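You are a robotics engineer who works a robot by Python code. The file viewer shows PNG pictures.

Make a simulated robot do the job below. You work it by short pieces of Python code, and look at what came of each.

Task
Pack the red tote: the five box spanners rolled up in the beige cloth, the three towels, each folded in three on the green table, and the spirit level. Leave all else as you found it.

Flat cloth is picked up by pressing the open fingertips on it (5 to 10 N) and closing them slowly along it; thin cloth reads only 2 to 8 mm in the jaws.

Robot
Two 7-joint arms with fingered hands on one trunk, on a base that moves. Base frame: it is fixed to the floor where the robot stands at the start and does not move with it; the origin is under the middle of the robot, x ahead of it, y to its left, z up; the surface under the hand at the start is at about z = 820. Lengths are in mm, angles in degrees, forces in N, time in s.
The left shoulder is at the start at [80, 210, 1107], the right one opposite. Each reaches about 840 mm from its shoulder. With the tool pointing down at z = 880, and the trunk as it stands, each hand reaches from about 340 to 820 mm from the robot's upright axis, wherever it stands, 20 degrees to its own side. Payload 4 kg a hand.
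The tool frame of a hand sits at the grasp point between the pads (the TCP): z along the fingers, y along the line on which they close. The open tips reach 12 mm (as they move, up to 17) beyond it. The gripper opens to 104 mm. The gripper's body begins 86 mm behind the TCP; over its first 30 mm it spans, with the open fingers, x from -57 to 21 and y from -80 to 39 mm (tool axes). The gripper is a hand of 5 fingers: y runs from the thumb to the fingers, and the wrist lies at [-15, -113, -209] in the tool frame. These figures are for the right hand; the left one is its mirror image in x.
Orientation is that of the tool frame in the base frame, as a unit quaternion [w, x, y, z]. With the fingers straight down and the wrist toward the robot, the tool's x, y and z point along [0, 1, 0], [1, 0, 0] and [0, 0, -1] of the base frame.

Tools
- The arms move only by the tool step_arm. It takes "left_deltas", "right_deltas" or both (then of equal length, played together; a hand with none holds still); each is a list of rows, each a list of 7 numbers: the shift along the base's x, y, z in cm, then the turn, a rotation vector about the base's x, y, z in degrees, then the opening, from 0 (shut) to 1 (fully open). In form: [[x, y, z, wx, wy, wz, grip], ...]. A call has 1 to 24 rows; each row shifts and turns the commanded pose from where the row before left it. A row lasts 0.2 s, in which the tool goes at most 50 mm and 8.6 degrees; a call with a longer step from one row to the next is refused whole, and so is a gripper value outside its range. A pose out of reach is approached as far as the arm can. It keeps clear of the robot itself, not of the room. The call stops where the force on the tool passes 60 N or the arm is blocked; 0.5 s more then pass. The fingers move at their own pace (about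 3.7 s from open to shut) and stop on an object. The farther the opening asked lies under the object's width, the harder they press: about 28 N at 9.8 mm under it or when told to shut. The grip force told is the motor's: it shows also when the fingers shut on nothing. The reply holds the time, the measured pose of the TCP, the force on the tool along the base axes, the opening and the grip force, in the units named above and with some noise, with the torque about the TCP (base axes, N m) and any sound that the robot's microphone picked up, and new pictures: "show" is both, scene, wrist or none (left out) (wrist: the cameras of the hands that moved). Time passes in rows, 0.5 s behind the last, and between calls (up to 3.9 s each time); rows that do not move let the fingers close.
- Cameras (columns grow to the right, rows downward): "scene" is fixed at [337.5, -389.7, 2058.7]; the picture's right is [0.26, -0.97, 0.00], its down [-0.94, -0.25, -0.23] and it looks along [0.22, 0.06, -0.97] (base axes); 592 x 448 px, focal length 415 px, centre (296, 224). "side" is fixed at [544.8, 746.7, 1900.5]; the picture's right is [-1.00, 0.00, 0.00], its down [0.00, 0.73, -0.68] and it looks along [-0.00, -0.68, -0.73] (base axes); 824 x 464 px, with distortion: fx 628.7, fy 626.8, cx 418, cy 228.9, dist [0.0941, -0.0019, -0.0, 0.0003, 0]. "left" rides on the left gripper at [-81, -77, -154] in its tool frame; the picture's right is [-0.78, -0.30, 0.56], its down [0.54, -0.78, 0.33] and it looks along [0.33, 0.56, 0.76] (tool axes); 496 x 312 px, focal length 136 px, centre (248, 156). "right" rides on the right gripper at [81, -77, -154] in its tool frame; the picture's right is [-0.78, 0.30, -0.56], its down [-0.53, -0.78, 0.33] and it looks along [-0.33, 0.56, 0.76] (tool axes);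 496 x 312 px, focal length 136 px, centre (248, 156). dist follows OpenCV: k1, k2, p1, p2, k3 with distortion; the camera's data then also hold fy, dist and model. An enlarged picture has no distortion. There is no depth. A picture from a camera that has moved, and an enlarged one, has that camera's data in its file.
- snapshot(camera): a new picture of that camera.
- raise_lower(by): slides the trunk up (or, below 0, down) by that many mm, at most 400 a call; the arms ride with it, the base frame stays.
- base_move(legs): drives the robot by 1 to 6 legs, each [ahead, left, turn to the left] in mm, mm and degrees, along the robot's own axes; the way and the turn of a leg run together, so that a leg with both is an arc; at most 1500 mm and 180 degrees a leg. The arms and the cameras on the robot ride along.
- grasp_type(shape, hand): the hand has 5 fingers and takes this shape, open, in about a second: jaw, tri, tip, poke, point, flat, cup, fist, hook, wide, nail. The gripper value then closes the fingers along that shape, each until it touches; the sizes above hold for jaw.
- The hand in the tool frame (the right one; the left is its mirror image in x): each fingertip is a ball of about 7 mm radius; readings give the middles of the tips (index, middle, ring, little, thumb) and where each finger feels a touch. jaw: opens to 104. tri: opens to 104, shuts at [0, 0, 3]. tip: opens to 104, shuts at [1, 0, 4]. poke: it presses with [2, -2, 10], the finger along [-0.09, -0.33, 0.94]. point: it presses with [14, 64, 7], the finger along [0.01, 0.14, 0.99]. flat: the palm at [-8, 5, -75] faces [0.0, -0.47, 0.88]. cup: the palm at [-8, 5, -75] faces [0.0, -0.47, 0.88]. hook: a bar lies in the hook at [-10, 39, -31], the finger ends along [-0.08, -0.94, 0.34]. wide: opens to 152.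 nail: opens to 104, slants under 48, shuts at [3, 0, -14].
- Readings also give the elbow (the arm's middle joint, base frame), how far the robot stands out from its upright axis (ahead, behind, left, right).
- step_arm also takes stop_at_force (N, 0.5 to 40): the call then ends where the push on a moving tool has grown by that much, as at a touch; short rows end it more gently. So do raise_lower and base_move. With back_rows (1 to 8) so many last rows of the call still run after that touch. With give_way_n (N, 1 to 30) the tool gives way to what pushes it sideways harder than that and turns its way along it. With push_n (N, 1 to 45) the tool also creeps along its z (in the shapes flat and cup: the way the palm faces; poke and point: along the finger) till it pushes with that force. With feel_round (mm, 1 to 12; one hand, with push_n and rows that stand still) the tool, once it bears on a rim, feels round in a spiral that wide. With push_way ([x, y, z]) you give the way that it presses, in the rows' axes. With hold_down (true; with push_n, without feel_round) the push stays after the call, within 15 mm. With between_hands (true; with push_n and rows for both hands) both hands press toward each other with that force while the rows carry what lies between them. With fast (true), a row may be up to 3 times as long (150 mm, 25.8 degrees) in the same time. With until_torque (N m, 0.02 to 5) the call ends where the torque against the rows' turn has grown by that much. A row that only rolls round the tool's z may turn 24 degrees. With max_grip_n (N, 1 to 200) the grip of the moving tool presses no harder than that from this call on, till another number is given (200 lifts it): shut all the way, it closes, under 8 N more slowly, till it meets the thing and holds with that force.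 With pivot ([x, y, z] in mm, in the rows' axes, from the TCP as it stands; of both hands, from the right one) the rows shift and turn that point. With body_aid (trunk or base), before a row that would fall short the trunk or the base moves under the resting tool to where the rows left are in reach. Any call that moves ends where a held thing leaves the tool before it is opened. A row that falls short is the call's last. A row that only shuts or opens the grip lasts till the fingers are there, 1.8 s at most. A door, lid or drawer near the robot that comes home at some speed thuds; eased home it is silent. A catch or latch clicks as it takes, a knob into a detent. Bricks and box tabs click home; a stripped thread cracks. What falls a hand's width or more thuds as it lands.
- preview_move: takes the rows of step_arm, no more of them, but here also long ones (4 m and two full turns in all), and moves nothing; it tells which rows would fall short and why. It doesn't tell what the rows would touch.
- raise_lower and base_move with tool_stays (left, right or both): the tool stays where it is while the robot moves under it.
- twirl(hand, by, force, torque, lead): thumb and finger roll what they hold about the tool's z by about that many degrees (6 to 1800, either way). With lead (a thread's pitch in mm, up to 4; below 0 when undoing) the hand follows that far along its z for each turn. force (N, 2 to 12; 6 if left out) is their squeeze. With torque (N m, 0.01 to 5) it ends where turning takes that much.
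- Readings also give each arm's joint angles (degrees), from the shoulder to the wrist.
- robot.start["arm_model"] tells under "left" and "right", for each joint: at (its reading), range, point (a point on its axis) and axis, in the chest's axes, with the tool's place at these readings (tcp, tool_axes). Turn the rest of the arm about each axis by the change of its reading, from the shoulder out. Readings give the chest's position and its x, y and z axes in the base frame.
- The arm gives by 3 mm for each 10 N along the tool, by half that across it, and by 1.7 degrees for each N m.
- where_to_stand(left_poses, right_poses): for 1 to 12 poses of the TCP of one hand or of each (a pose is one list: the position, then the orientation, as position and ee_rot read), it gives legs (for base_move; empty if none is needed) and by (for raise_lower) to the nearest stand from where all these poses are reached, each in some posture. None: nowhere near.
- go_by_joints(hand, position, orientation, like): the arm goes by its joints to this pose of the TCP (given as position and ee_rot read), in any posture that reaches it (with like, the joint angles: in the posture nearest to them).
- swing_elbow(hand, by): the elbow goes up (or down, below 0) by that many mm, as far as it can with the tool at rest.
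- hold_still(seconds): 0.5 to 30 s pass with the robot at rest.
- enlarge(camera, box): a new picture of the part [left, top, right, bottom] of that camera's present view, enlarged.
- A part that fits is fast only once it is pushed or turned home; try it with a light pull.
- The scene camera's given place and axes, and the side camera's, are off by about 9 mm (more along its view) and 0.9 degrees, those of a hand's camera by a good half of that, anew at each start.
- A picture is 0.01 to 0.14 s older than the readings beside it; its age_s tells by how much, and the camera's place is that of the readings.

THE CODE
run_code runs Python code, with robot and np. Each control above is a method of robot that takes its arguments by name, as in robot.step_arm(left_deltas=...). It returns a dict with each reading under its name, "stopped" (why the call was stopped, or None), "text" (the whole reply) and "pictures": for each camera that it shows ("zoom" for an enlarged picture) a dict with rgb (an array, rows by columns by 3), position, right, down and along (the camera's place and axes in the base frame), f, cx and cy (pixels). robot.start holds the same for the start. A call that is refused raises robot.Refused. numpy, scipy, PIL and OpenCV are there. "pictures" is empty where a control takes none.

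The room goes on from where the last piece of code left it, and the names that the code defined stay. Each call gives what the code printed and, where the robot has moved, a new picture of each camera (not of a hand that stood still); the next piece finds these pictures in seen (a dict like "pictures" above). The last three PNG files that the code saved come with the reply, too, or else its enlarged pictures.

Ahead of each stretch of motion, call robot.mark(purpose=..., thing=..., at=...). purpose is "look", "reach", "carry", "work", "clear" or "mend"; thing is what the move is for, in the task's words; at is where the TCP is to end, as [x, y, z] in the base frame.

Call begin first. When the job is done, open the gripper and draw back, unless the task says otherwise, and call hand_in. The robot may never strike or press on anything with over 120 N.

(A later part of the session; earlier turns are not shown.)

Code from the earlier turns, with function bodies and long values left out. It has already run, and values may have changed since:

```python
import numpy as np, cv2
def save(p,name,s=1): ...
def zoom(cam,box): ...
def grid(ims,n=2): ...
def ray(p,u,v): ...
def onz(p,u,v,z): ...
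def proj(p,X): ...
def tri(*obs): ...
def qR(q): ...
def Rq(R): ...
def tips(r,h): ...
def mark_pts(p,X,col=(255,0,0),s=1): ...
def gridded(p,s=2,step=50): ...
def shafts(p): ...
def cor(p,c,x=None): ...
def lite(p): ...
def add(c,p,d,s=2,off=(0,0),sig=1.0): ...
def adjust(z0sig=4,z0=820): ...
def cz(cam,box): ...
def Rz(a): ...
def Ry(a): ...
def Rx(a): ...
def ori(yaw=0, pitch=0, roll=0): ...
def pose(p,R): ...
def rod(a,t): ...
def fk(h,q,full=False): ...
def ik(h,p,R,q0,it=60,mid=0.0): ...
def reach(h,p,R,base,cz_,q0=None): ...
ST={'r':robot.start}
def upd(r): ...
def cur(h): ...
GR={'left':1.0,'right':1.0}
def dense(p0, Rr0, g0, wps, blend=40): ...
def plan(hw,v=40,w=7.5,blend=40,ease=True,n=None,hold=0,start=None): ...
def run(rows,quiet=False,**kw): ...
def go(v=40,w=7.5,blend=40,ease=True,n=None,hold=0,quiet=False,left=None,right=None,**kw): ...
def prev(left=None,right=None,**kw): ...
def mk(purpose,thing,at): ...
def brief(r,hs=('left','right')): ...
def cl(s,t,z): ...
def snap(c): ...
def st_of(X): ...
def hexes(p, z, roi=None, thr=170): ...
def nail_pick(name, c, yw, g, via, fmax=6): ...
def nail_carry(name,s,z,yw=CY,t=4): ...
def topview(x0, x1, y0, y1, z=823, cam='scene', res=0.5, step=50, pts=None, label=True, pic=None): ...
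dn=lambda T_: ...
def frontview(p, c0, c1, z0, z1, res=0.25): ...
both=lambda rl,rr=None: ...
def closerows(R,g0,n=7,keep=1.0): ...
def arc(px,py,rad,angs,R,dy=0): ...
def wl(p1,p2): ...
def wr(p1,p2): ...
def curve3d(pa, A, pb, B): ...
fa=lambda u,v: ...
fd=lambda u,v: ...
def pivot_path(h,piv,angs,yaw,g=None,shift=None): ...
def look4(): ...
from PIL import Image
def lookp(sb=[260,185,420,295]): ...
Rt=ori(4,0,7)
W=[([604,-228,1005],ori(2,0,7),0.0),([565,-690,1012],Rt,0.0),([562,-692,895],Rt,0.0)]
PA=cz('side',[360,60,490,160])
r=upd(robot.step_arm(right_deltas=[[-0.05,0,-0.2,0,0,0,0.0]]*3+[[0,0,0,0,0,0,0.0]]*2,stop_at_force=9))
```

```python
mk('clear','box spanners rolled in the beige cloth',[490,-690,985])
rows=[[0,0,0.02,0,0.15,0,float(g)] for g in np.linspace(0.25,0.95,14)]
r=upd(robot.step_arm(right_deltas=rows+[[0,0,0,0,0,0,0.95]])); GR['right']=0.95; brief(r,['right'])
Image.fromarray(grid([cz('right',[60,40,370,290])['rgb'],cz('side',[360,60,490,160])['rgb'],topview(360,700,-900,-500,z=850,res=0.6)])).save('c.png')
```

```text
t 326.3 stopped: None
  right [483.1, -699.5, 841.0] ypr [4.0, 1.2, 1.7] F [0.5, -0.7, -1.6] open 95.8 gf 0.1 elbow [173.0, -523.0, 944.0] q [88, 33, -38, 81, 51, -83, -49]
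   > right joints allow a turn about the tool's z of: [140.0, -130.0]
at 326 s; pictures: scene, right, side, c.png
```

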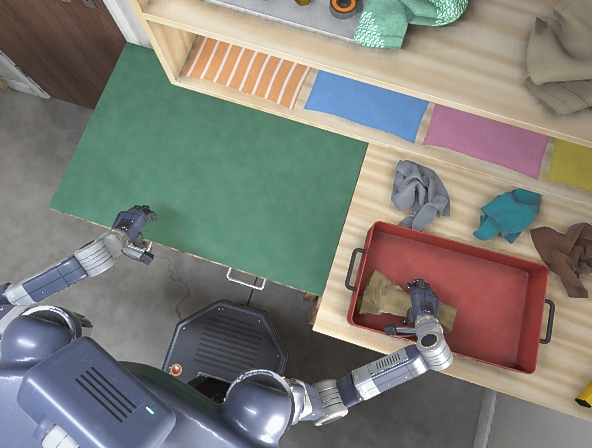

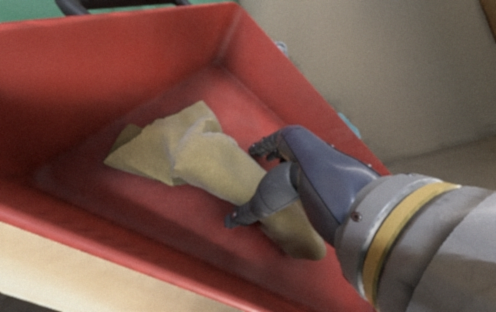

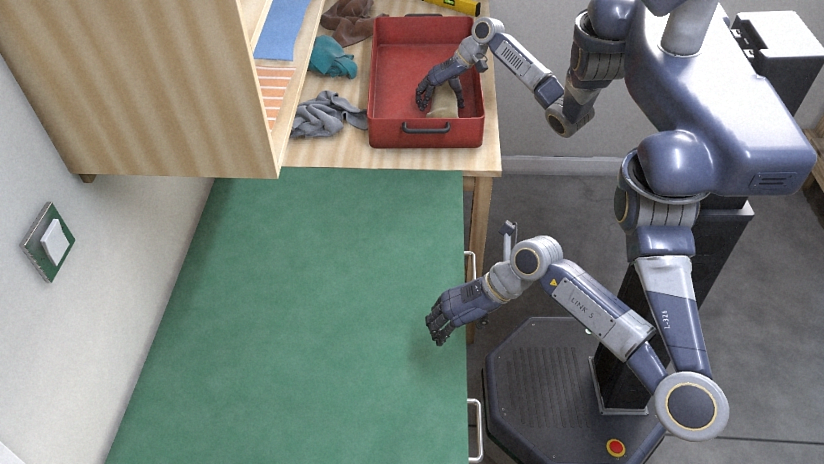

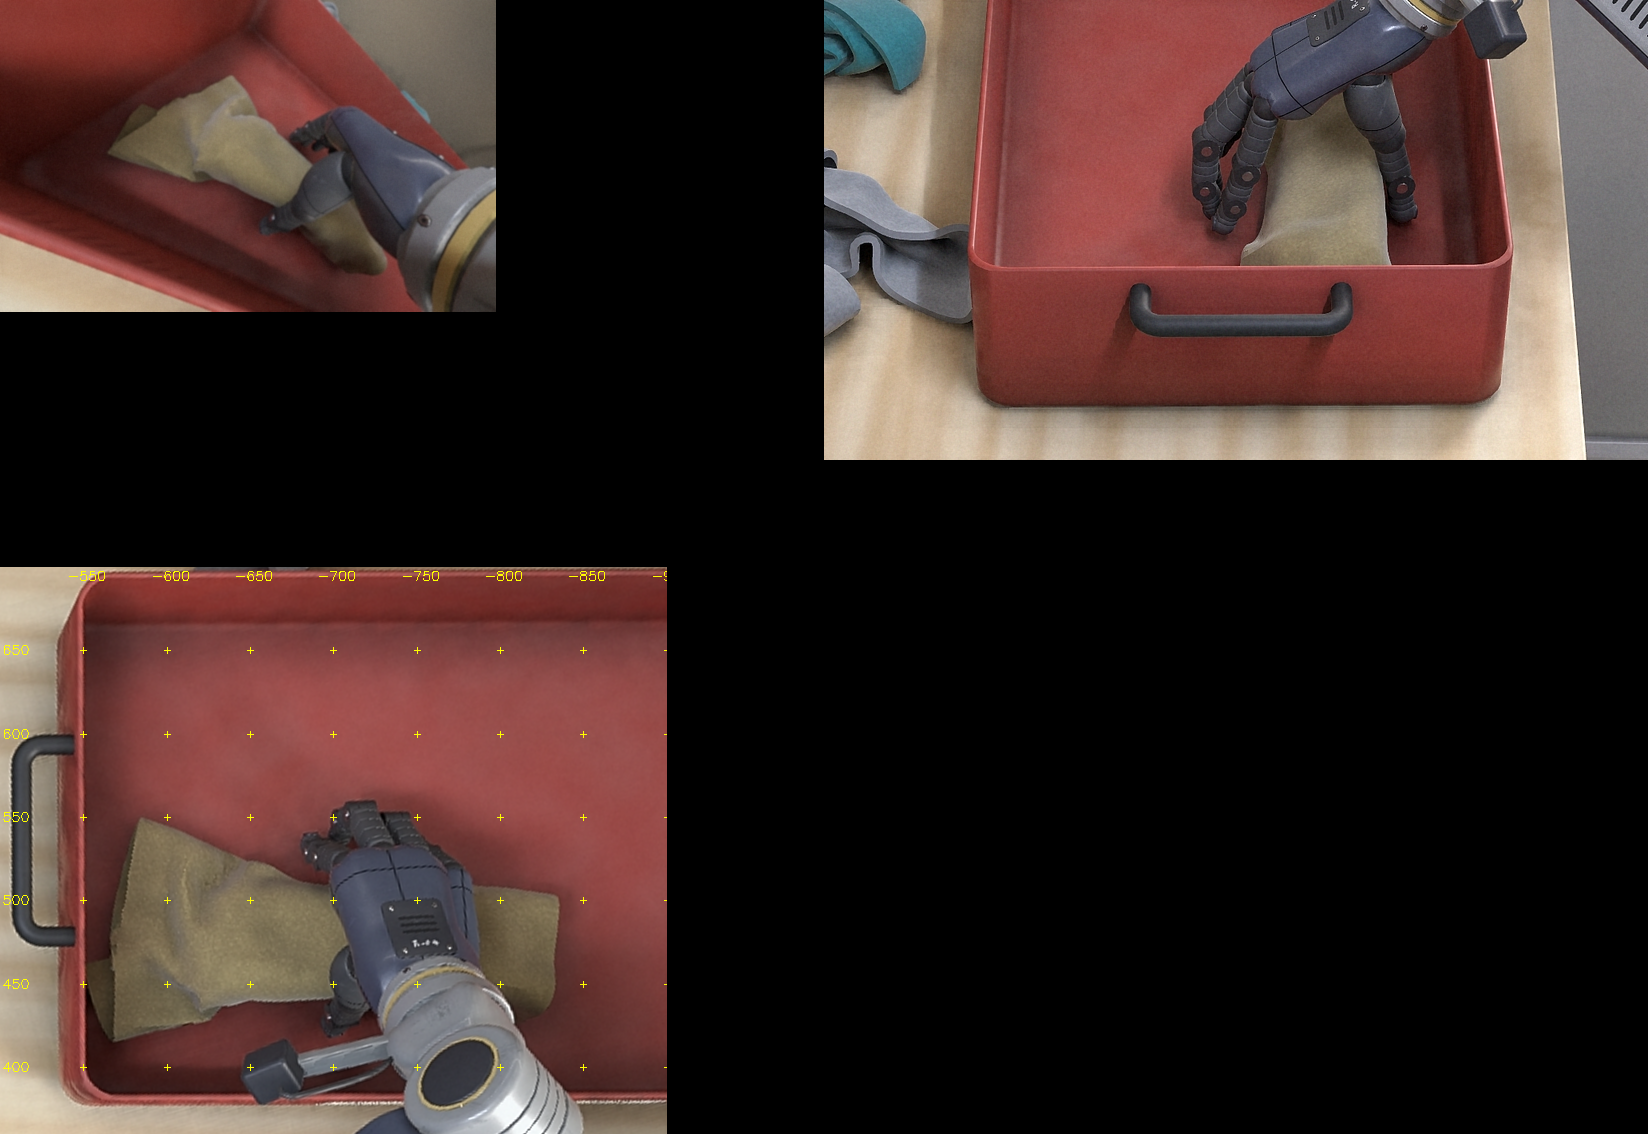

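```python
G1=cz('scene',[375,150,470,238]); G2=cz('side',[280,82,378,146])
Image.fromarray(gridded(G1,2)).save('a.png'); Image.fromarray(gridded(G2,2)).save('b.png')
Image.fromarray(grid([cz('side',[295,25,375,85])['rgb'],cz('side',[310,0,400,55])['rgb'],cz('scene',[465,175,555,250])['rgb'],cz('scene',[510,210,592,305])['rgb']])).save('c.png')
```

```text
at 326 s; pictures: a.png, b.png, c.png
```

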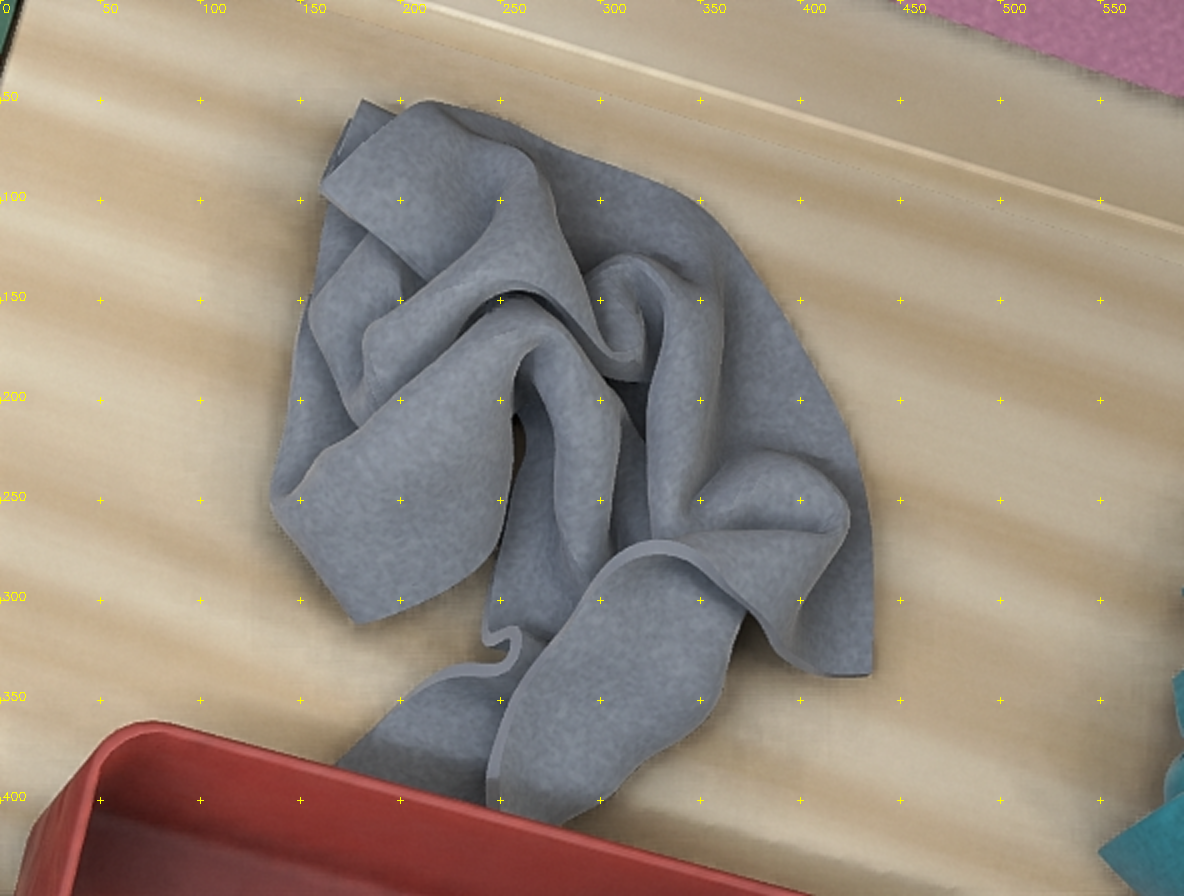

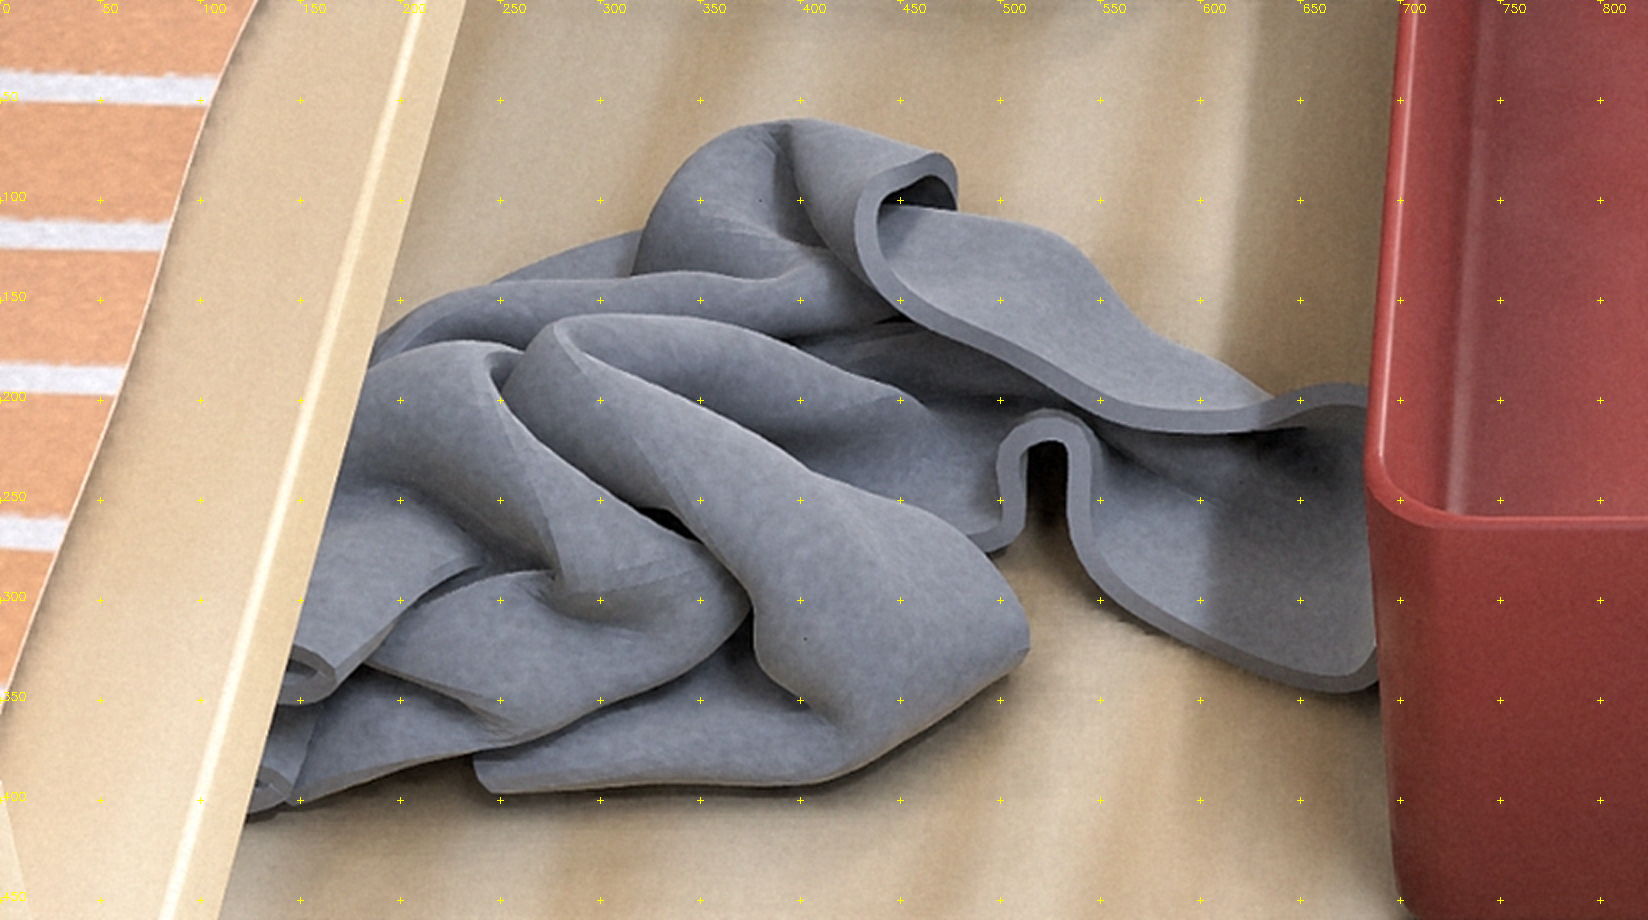

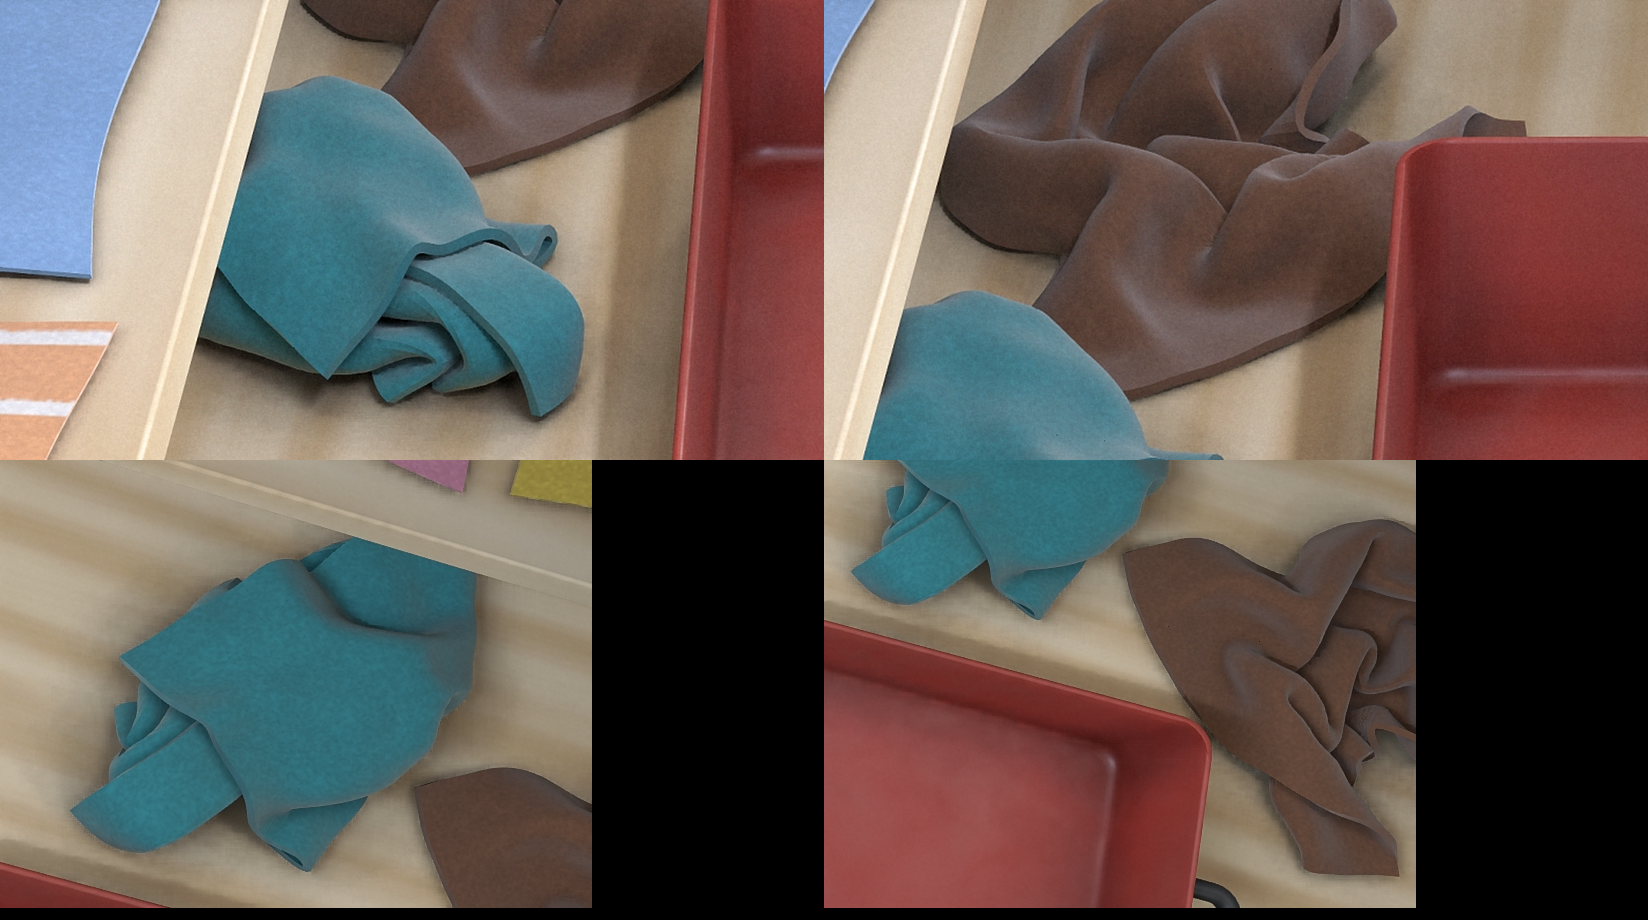

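```python
Image.fromarray(grid([cz('scene',[175,25,320,125])['rgb'],cz('scene',[295,55,440,155])['rgb'],cz('scene',[415,85,560,195])['rgb'],cz('scene',[500,115,592,215])['rgb']])).save('a.png')
Image.fromarray(grid([cz('side',[240,0,330,70])['rgb'],cz('side',[235,50,320,140])['rgb']])).save('b.png')
Image.fromarray(grid([cz('scene',[300,0,500,70])['rgb'],cz('scene',[480,0,592,130])['rgb'],snap('right')['rgb'],snap('left')['rgb']])).save('c.png')
```

```text
at 326 s; pictures: a.png, b.png, c.png
```

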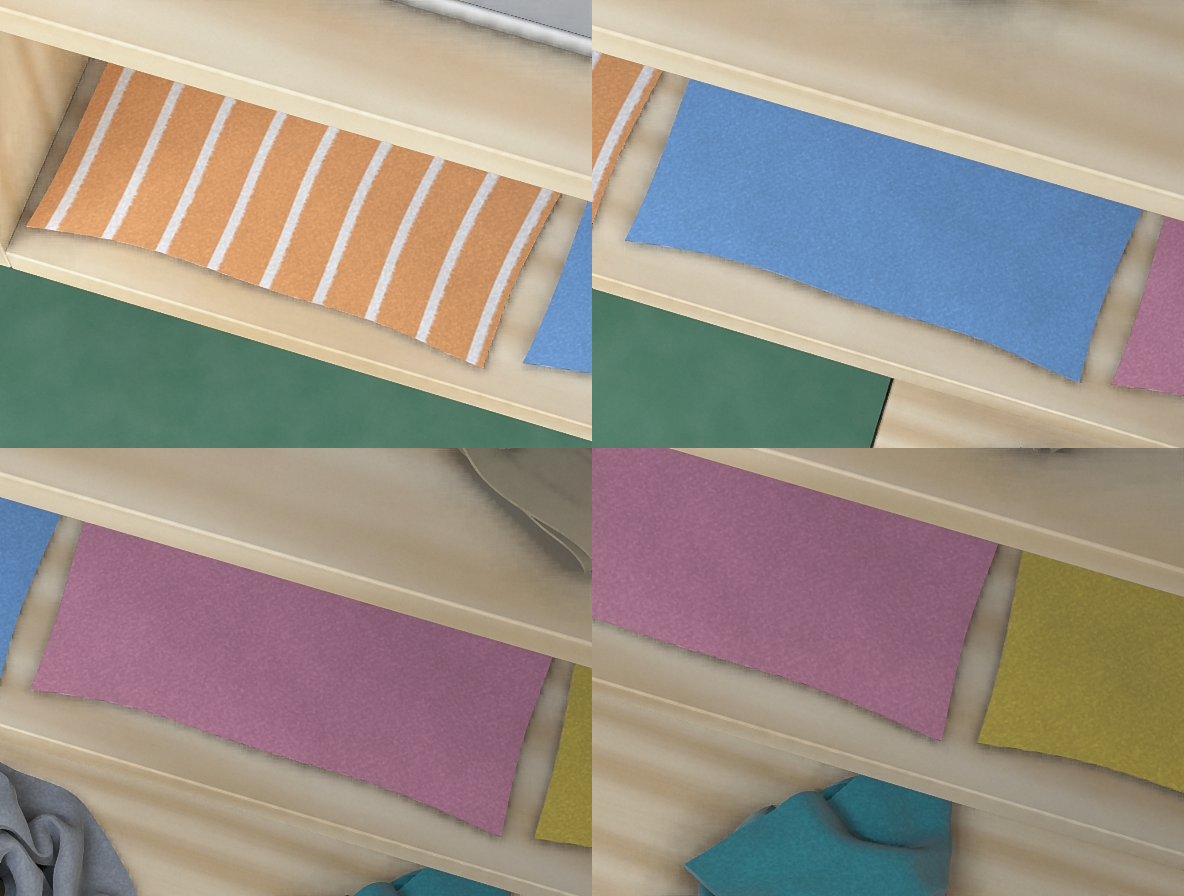

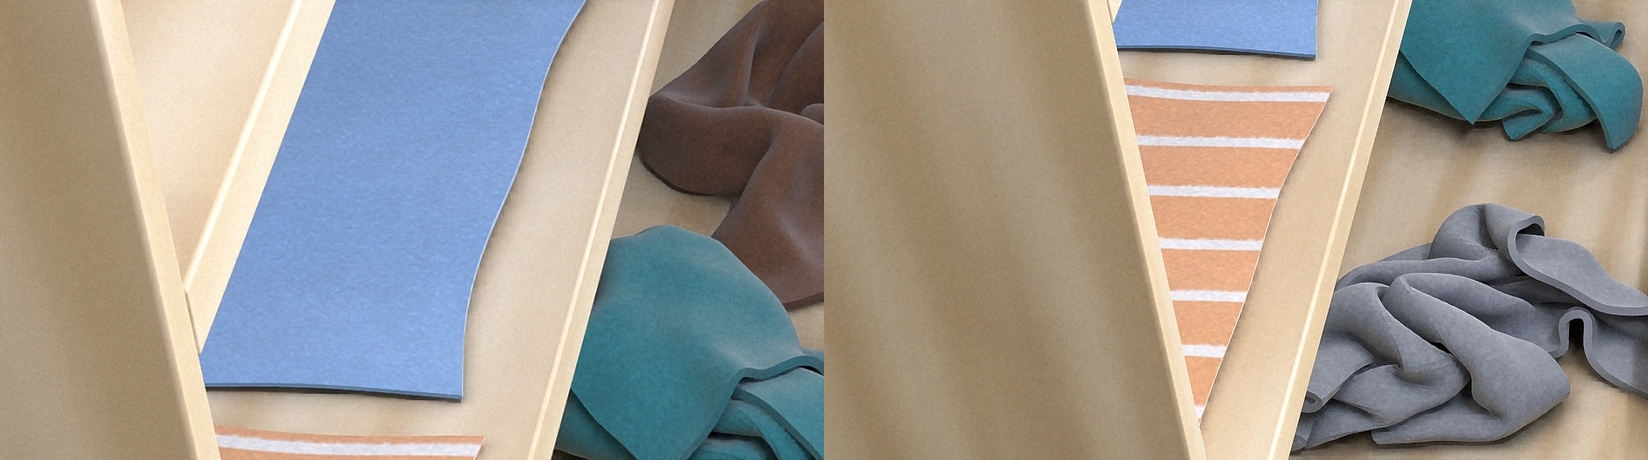

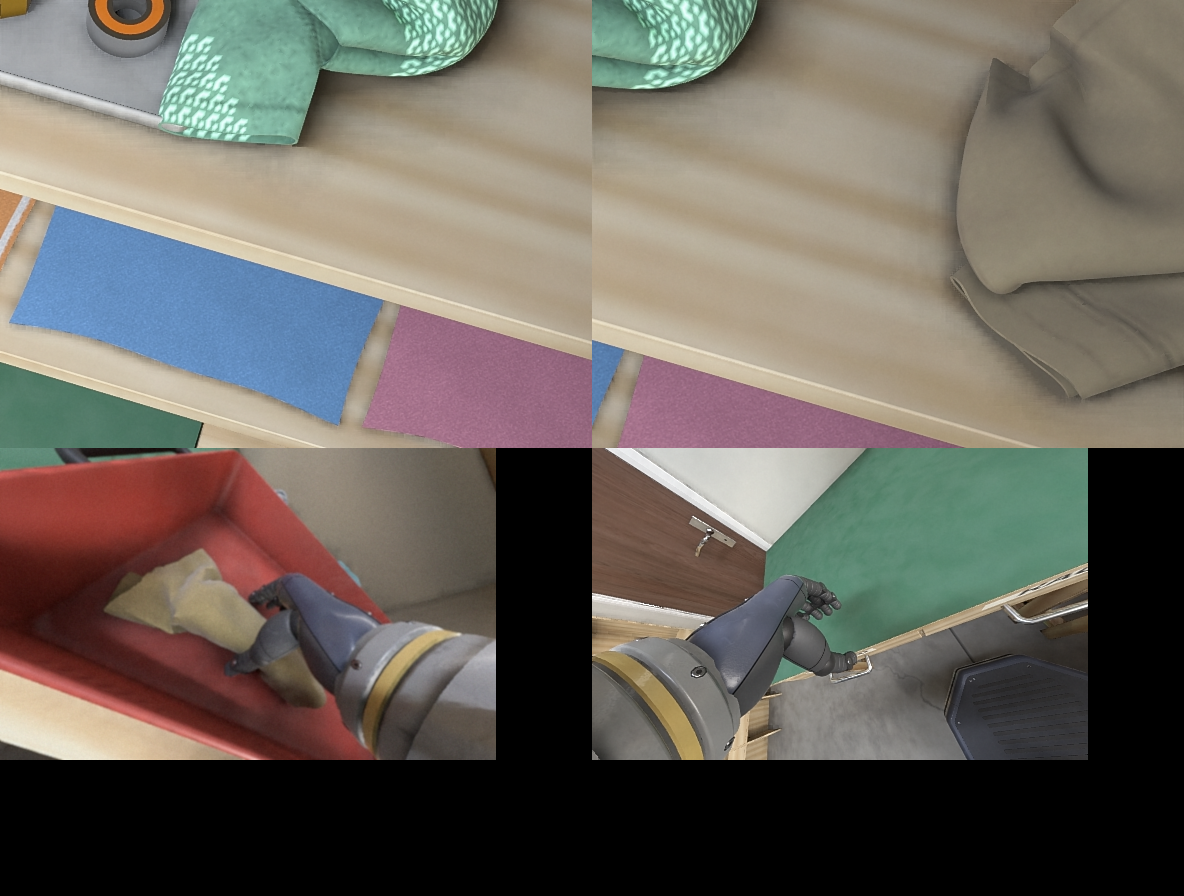

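```python
pts=[('corner1?',(155,148),(238,380)),('corner1b',(156,148),(245,394)),('foldA',(137,252),(410,385)),('foldB',(180,311),(514,322)),('ridge',(258,318),(525,207)),('ridge foot',(243,320),(495,272)),
('arch top',(328,272),(430,112)),('R fold',(432,337),(478,100)),('peak',(262,160),(285,162)),('foldC',(162,92),(165,335)),('foldD',(182,50),(135,385))]
for nm,a,b in pts:
    X_,e=tri((G1,*a),(G2,*b)); print(nm,X_.round(0),e)
for b in [(238,380),(245,394),(300,395),(400,388),(680,342),(600,318)]: print(b,onz(G2,*b,824).round(0))
Image.fromarray(topview(660,940,-790,-540,z=826,res=0.3)).save('a.png')
Image.fromarray(topview(660,940,-790,-540,z=826,res=0.3,cam='side')).save('b.png')
```

```text
corner1? [ 848. -580.  832.] [1.3, 1.3]
corner1b [ 848. -581.  826.] [0.9, 0.9]
foldA [ 784. -585.  825.] [2.7, 2.7]
foldB [ 749. -617.  831.] [0.1, 0.1]
ridge [ 748. -658.  854.] [1.9, 1.9]
ridge foot [ 759. -657.  822.] [1.7, 1.7]
arch top [ 782. -687.  875.] [0.8, 0.8]
R fold [ 777. -769.  823.] [0.8, 0.8]
peak [ 830. -632.  894.] [0.6, 0.6]
foldC [ 871. -571.  861.] [0.1, 0.1]
foldD [ 897. -578.  838.] [12.2, 12.2]
(238, 380) [ 851. -591.  824.]
(245, 394) [ 848. -583.  824.]
(300, 395) [ 827. -582.  824.]
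(400, 388) [ 790. -586.  824.]
(680, 342) [ 687. -613.  824.]
(600, 318) [ 718. -628.  824.]
at 326 s; pictures: a.png, b.png
```

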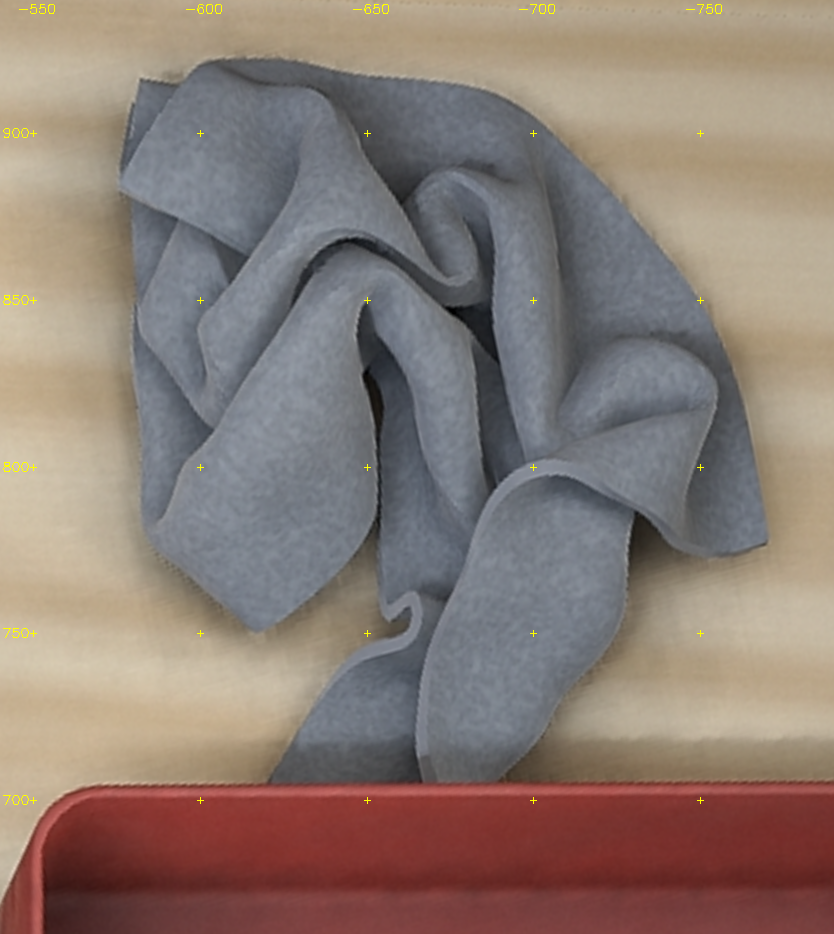

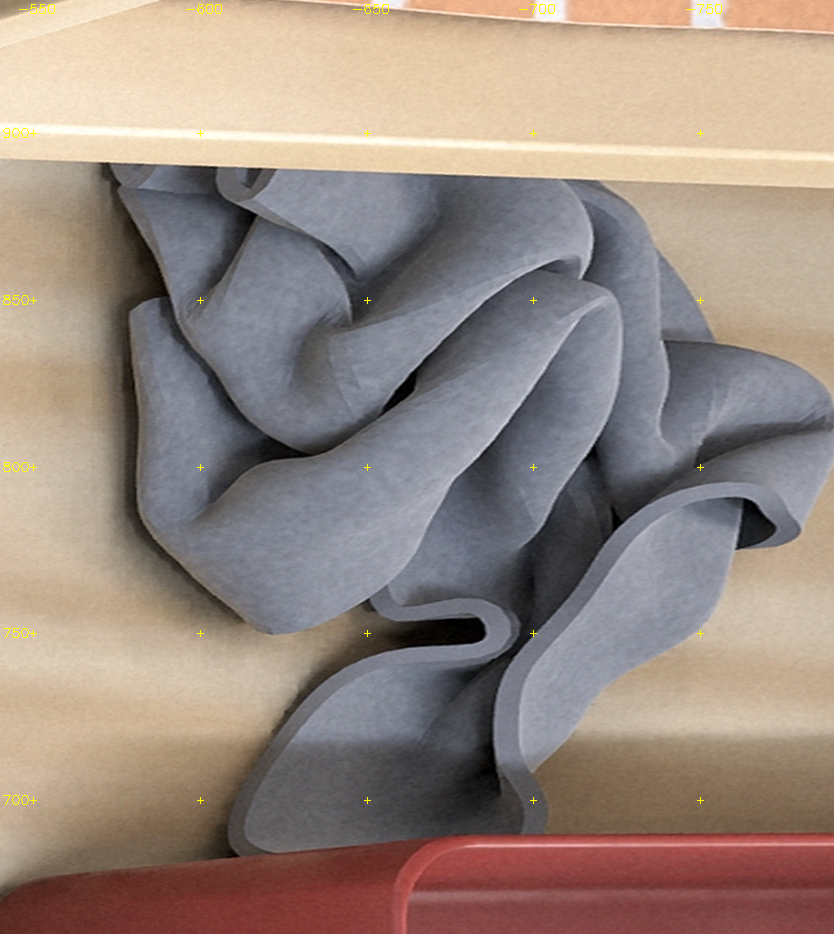

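```python
Rp=ori(-12,14,0); pp=np.array([838.,-634,866])
W=[([488,-699,900],ori(3,0,0),0.95),([520,-695,985],ori(0,3,0),0.85),([740,-655,985],ori(-8,10,0),0.65),(pp+[-6,0,55],Rp,0.6)]
prev(right=W+[(pp,Rp,0.6)])
mk('reach','grey towel',pp)
go(right=W,v=38,blend=40)
print(tips(ST['r'],'right').round(0))
Image.fromarray(topview(370,690,-900,-520,z=845,res=0.4)).save('a.png')
Image.fromarray(grid([cz('right',[130,60,330,260])['rgb'],cz('side',[280,40,400,150])['rgb'],cz('side',[400,70,490,130])['rgb']])).save('c.png')
```

```text
15 rows: every row is in reach
right fingertips at the last pose, as now bent (base frame): [[891.0, -640.0, 874.0], [890.0, -657.0, 876.0], [886.0, -673.0, 880.0], [875.0, -685.0, 894.0], [784.0, -623.0, 850.0]]
t 330.2 stopped: None
  right [831.5, -634.3, 921.2] ypr [-12.2, 14.0, 0.1] F [0.0, 0.4, -1.8] open 64.0 gf 0.0 elbow [381.0, -540.0, 1056.0] q [37, 64, -36, 37, 36, -44, -6]
   > right joints allow a turn about the tool's z of: [70.0, -30.0]
[[ 870. -637.  927.]
 [ 867. -654.  927.]
 [ 862. -669.  931.]
 [ 858. -683.  944.]
 [ 795. -626.  909.]]
at 330 s; pictures: scene, right, side, a.png, c.png
```

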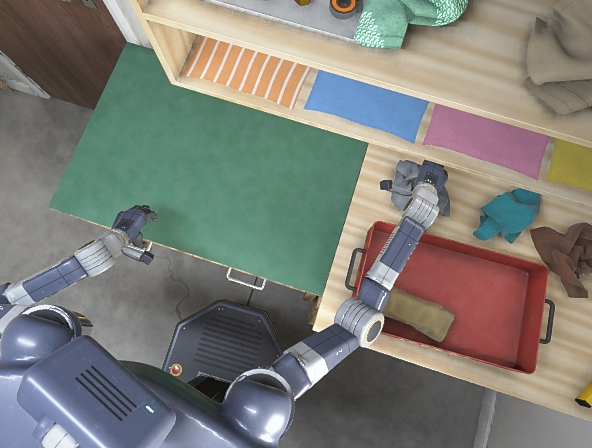

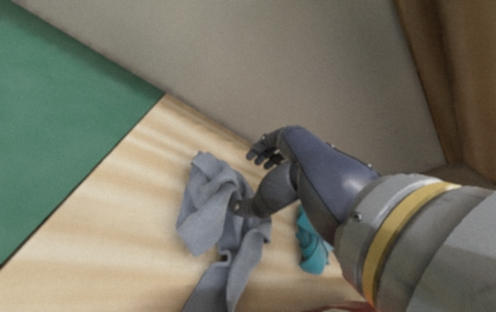

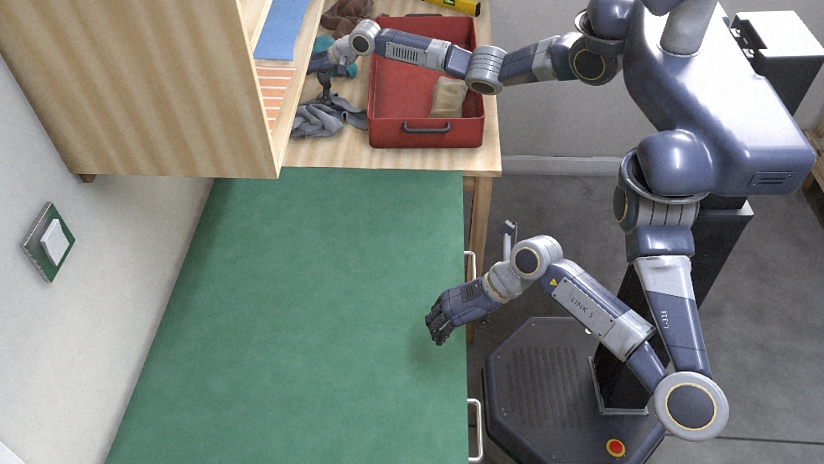

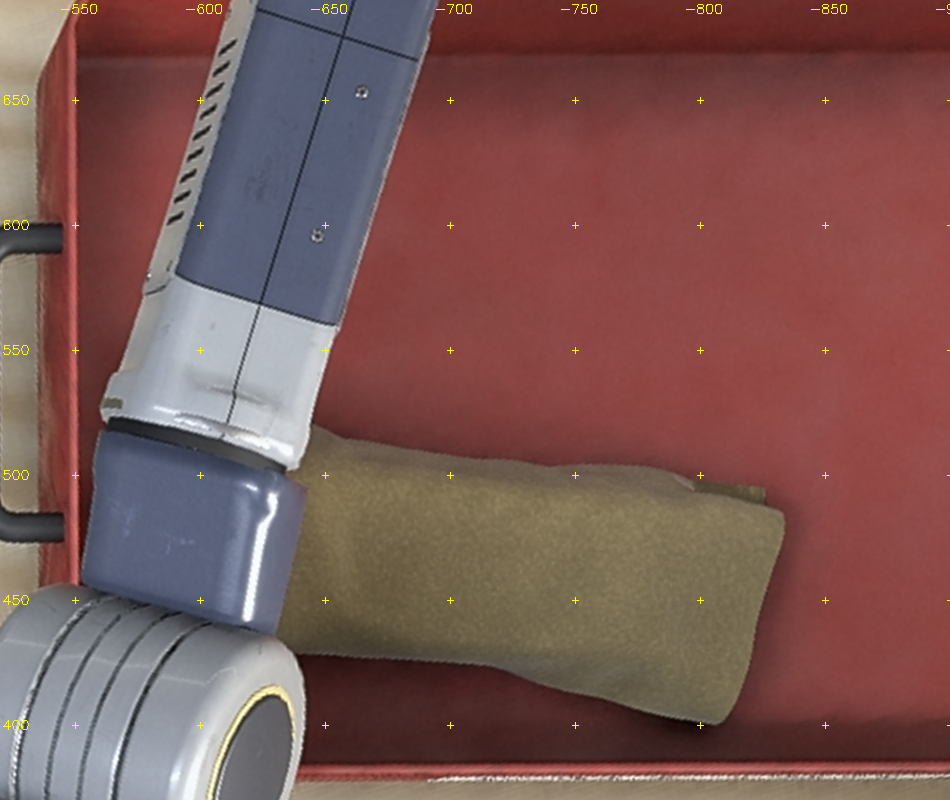

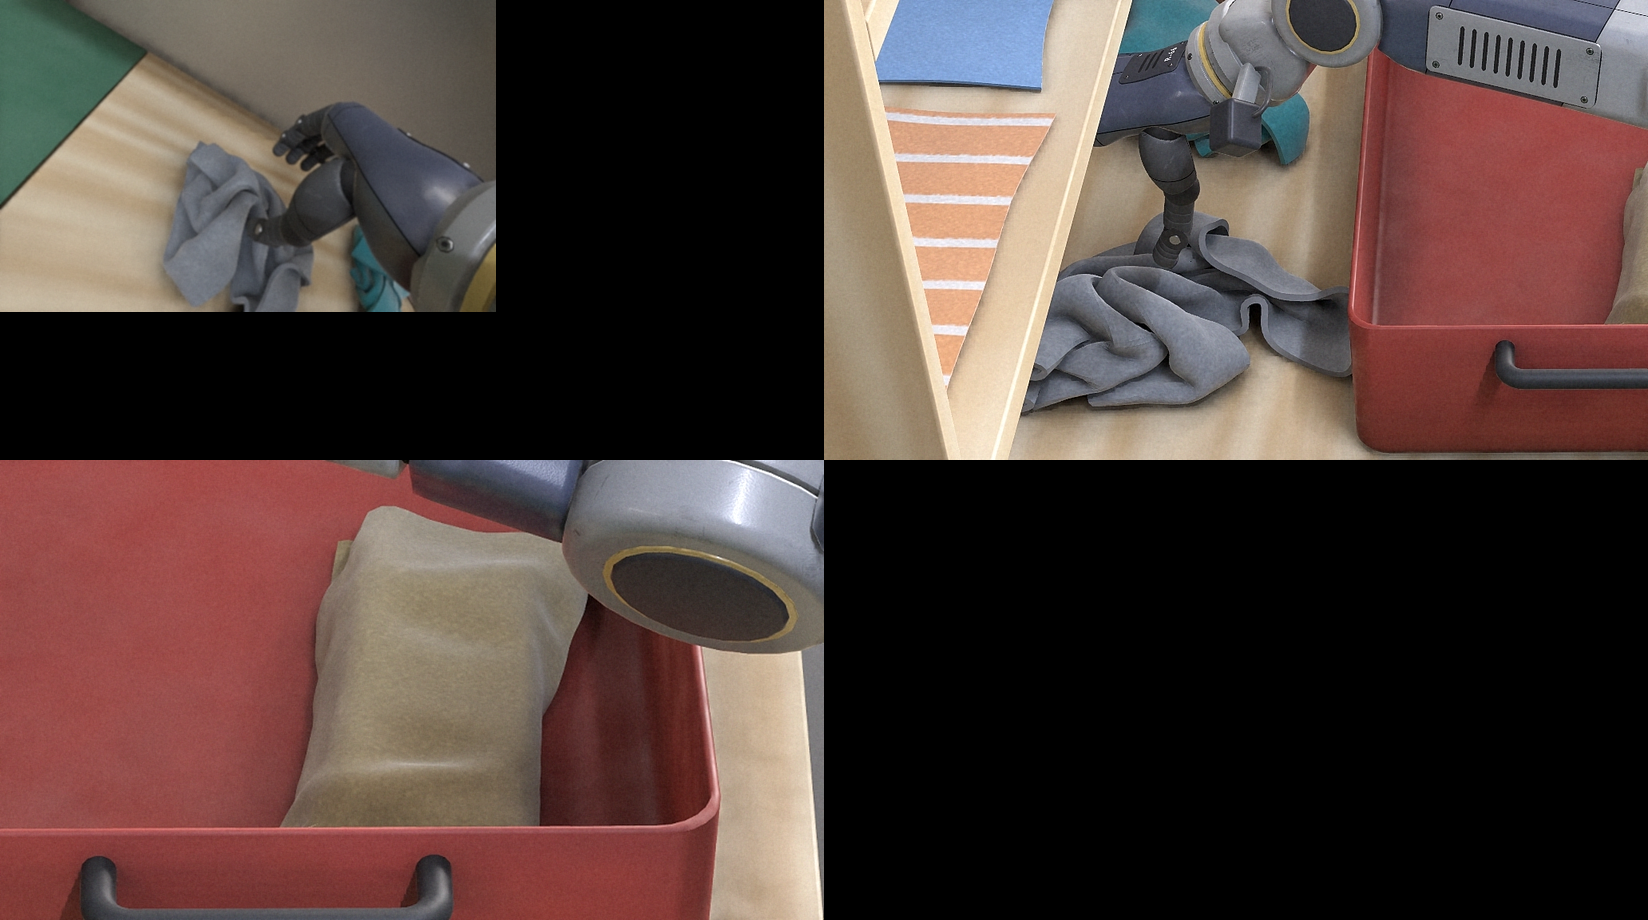

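```python
go(right=[(pp,Rp,0.6)],v=18,stop_at_force=15)
rows=[[0,0,0,0,0,0,float(g)] for g in (0.4,0.2,0.0,0.0)]
r=upd(robot.step_arm(right_deltas=rows,max_grip_n=25)); GR['right']=0.0; brief(r,['right'])
Image.fromarray(grid([cz('right',[130,60,330,260])['rgb'],cz('side',[280,40,400,150])['rgb']])).save('c.png')
```

```text
t 332.9 stopped: None
  right [838.3, -634.3, 865.6] ypr [-12.2, 13.8, 0.1] F [0.7, 0.0, 0.1] open 64.0 gf 0.1 elbow [390.0, -525.0, 1052.0] q [34, 63, -34, 26, 40, -35, -13]
   > right joints allow a turn about the tool's z of: [60.0, 0.0]
t 334.5 stopped: None
  right [838.1, -634.1, 865.4] ypr [-12.2, 13.8, 0.1] F [0.9, 0.4, 0.0] open 17.8 gf 25.3 elbow [389.0, -525.0, 1052.0] q [34, 62, -34, 26, 40, -35, -12]
   > left_mean force: [-0.25, 1.55, 0.85]
   > right_mean force: [0.66, 0.32, 0.01]
   > right joints allow a turn about the tool's z of: [60.0, 0.0]
at 335 s; pictures: scene, right, side, c.png
```

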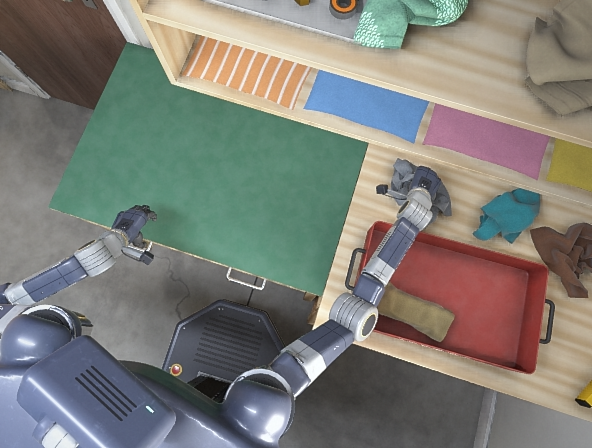

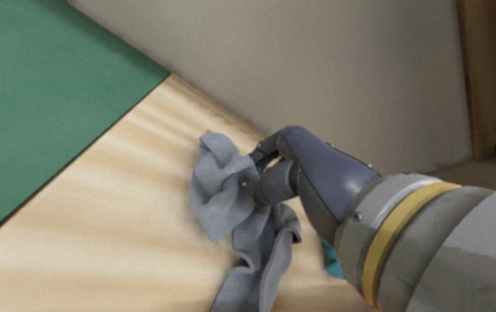

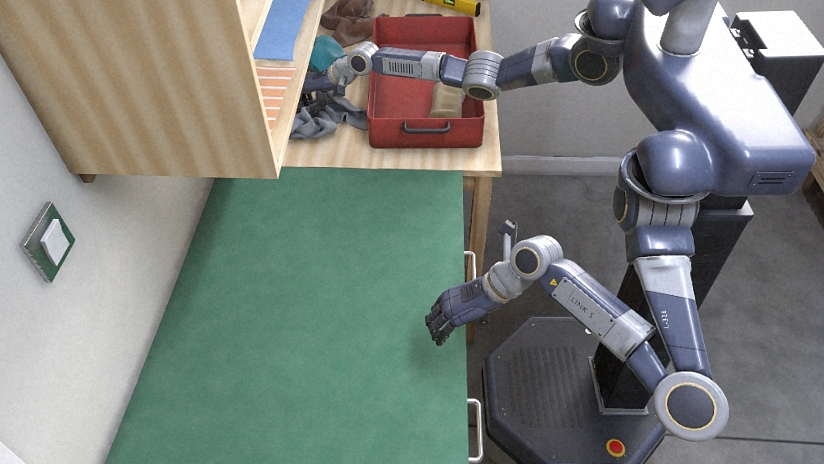

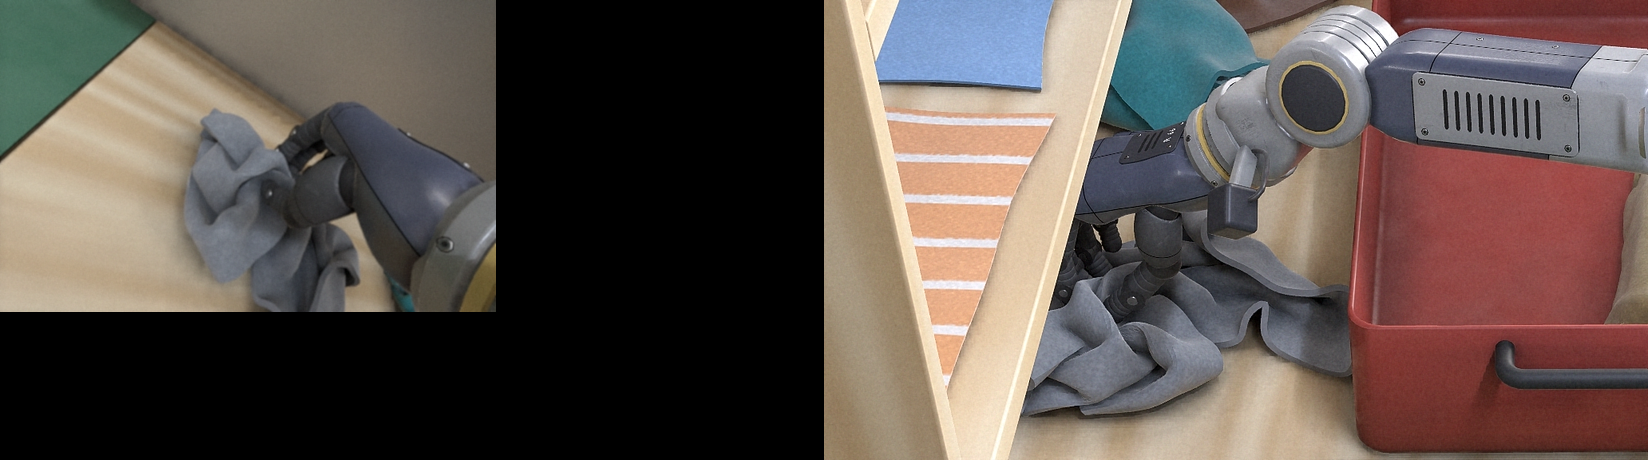

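```python
W=[([825,-610,990],ori(-8,24,0),0.0),([740,-400,1050],ori(0,33,0),0.0),([640,-270,1140],ori(8,38,0),0.0),([600,-230,1215],ori(12,40,0),0.0)]
prev(right=W)
mk('carry','grey towel',W[-1][0])
go(right=W,v=38,blend=50,hold=2)
def lookh(sbox=[300,30,480,260]):
    Image.fromarray(cv2.resize(cz('side',sbox)['rgb'],None,fx=2,fy=2,interpolation=cv2.INTER_CUBIC)).save('a.png')
    Image.fromarray(grid([snap('left')['rgb'],snap('right')['rgb'],cz('scene',[180,110,360,260])['rgb']])).save('b.png')
lookh()
```

```text
18 rows: every row is in reach
right fingertips at the last pose, as now bent (base frame): [[615.0, -221.0, 1222.0], [616.0, -238.0, 1222.0], [615.0, -255.0, 1222.0], [610.0, -272.0, 1232.0], [595.0, -227.0, 1211.0]]
t 339.8 stopped: None
  right [600.0, -230.1, 1214.8] ypr [12.3, 40.1, -0.2] F [0.2, -0.5, -1.8] open 7.4 gf 25.5 elbow [426.0, -450.0, 1050.0] q [15, 62, -37, 125, 13, -98, 33]
   > left_mean force: [-1.11, 0.82, 1.16]
   > right_mean force: [0.11, -0.4, -2.4]
   > right joints allow a turn about the tool's z of: [30.0, -170.0]
at 343 s; pictures: scene, right, side, a.png, b.png
```

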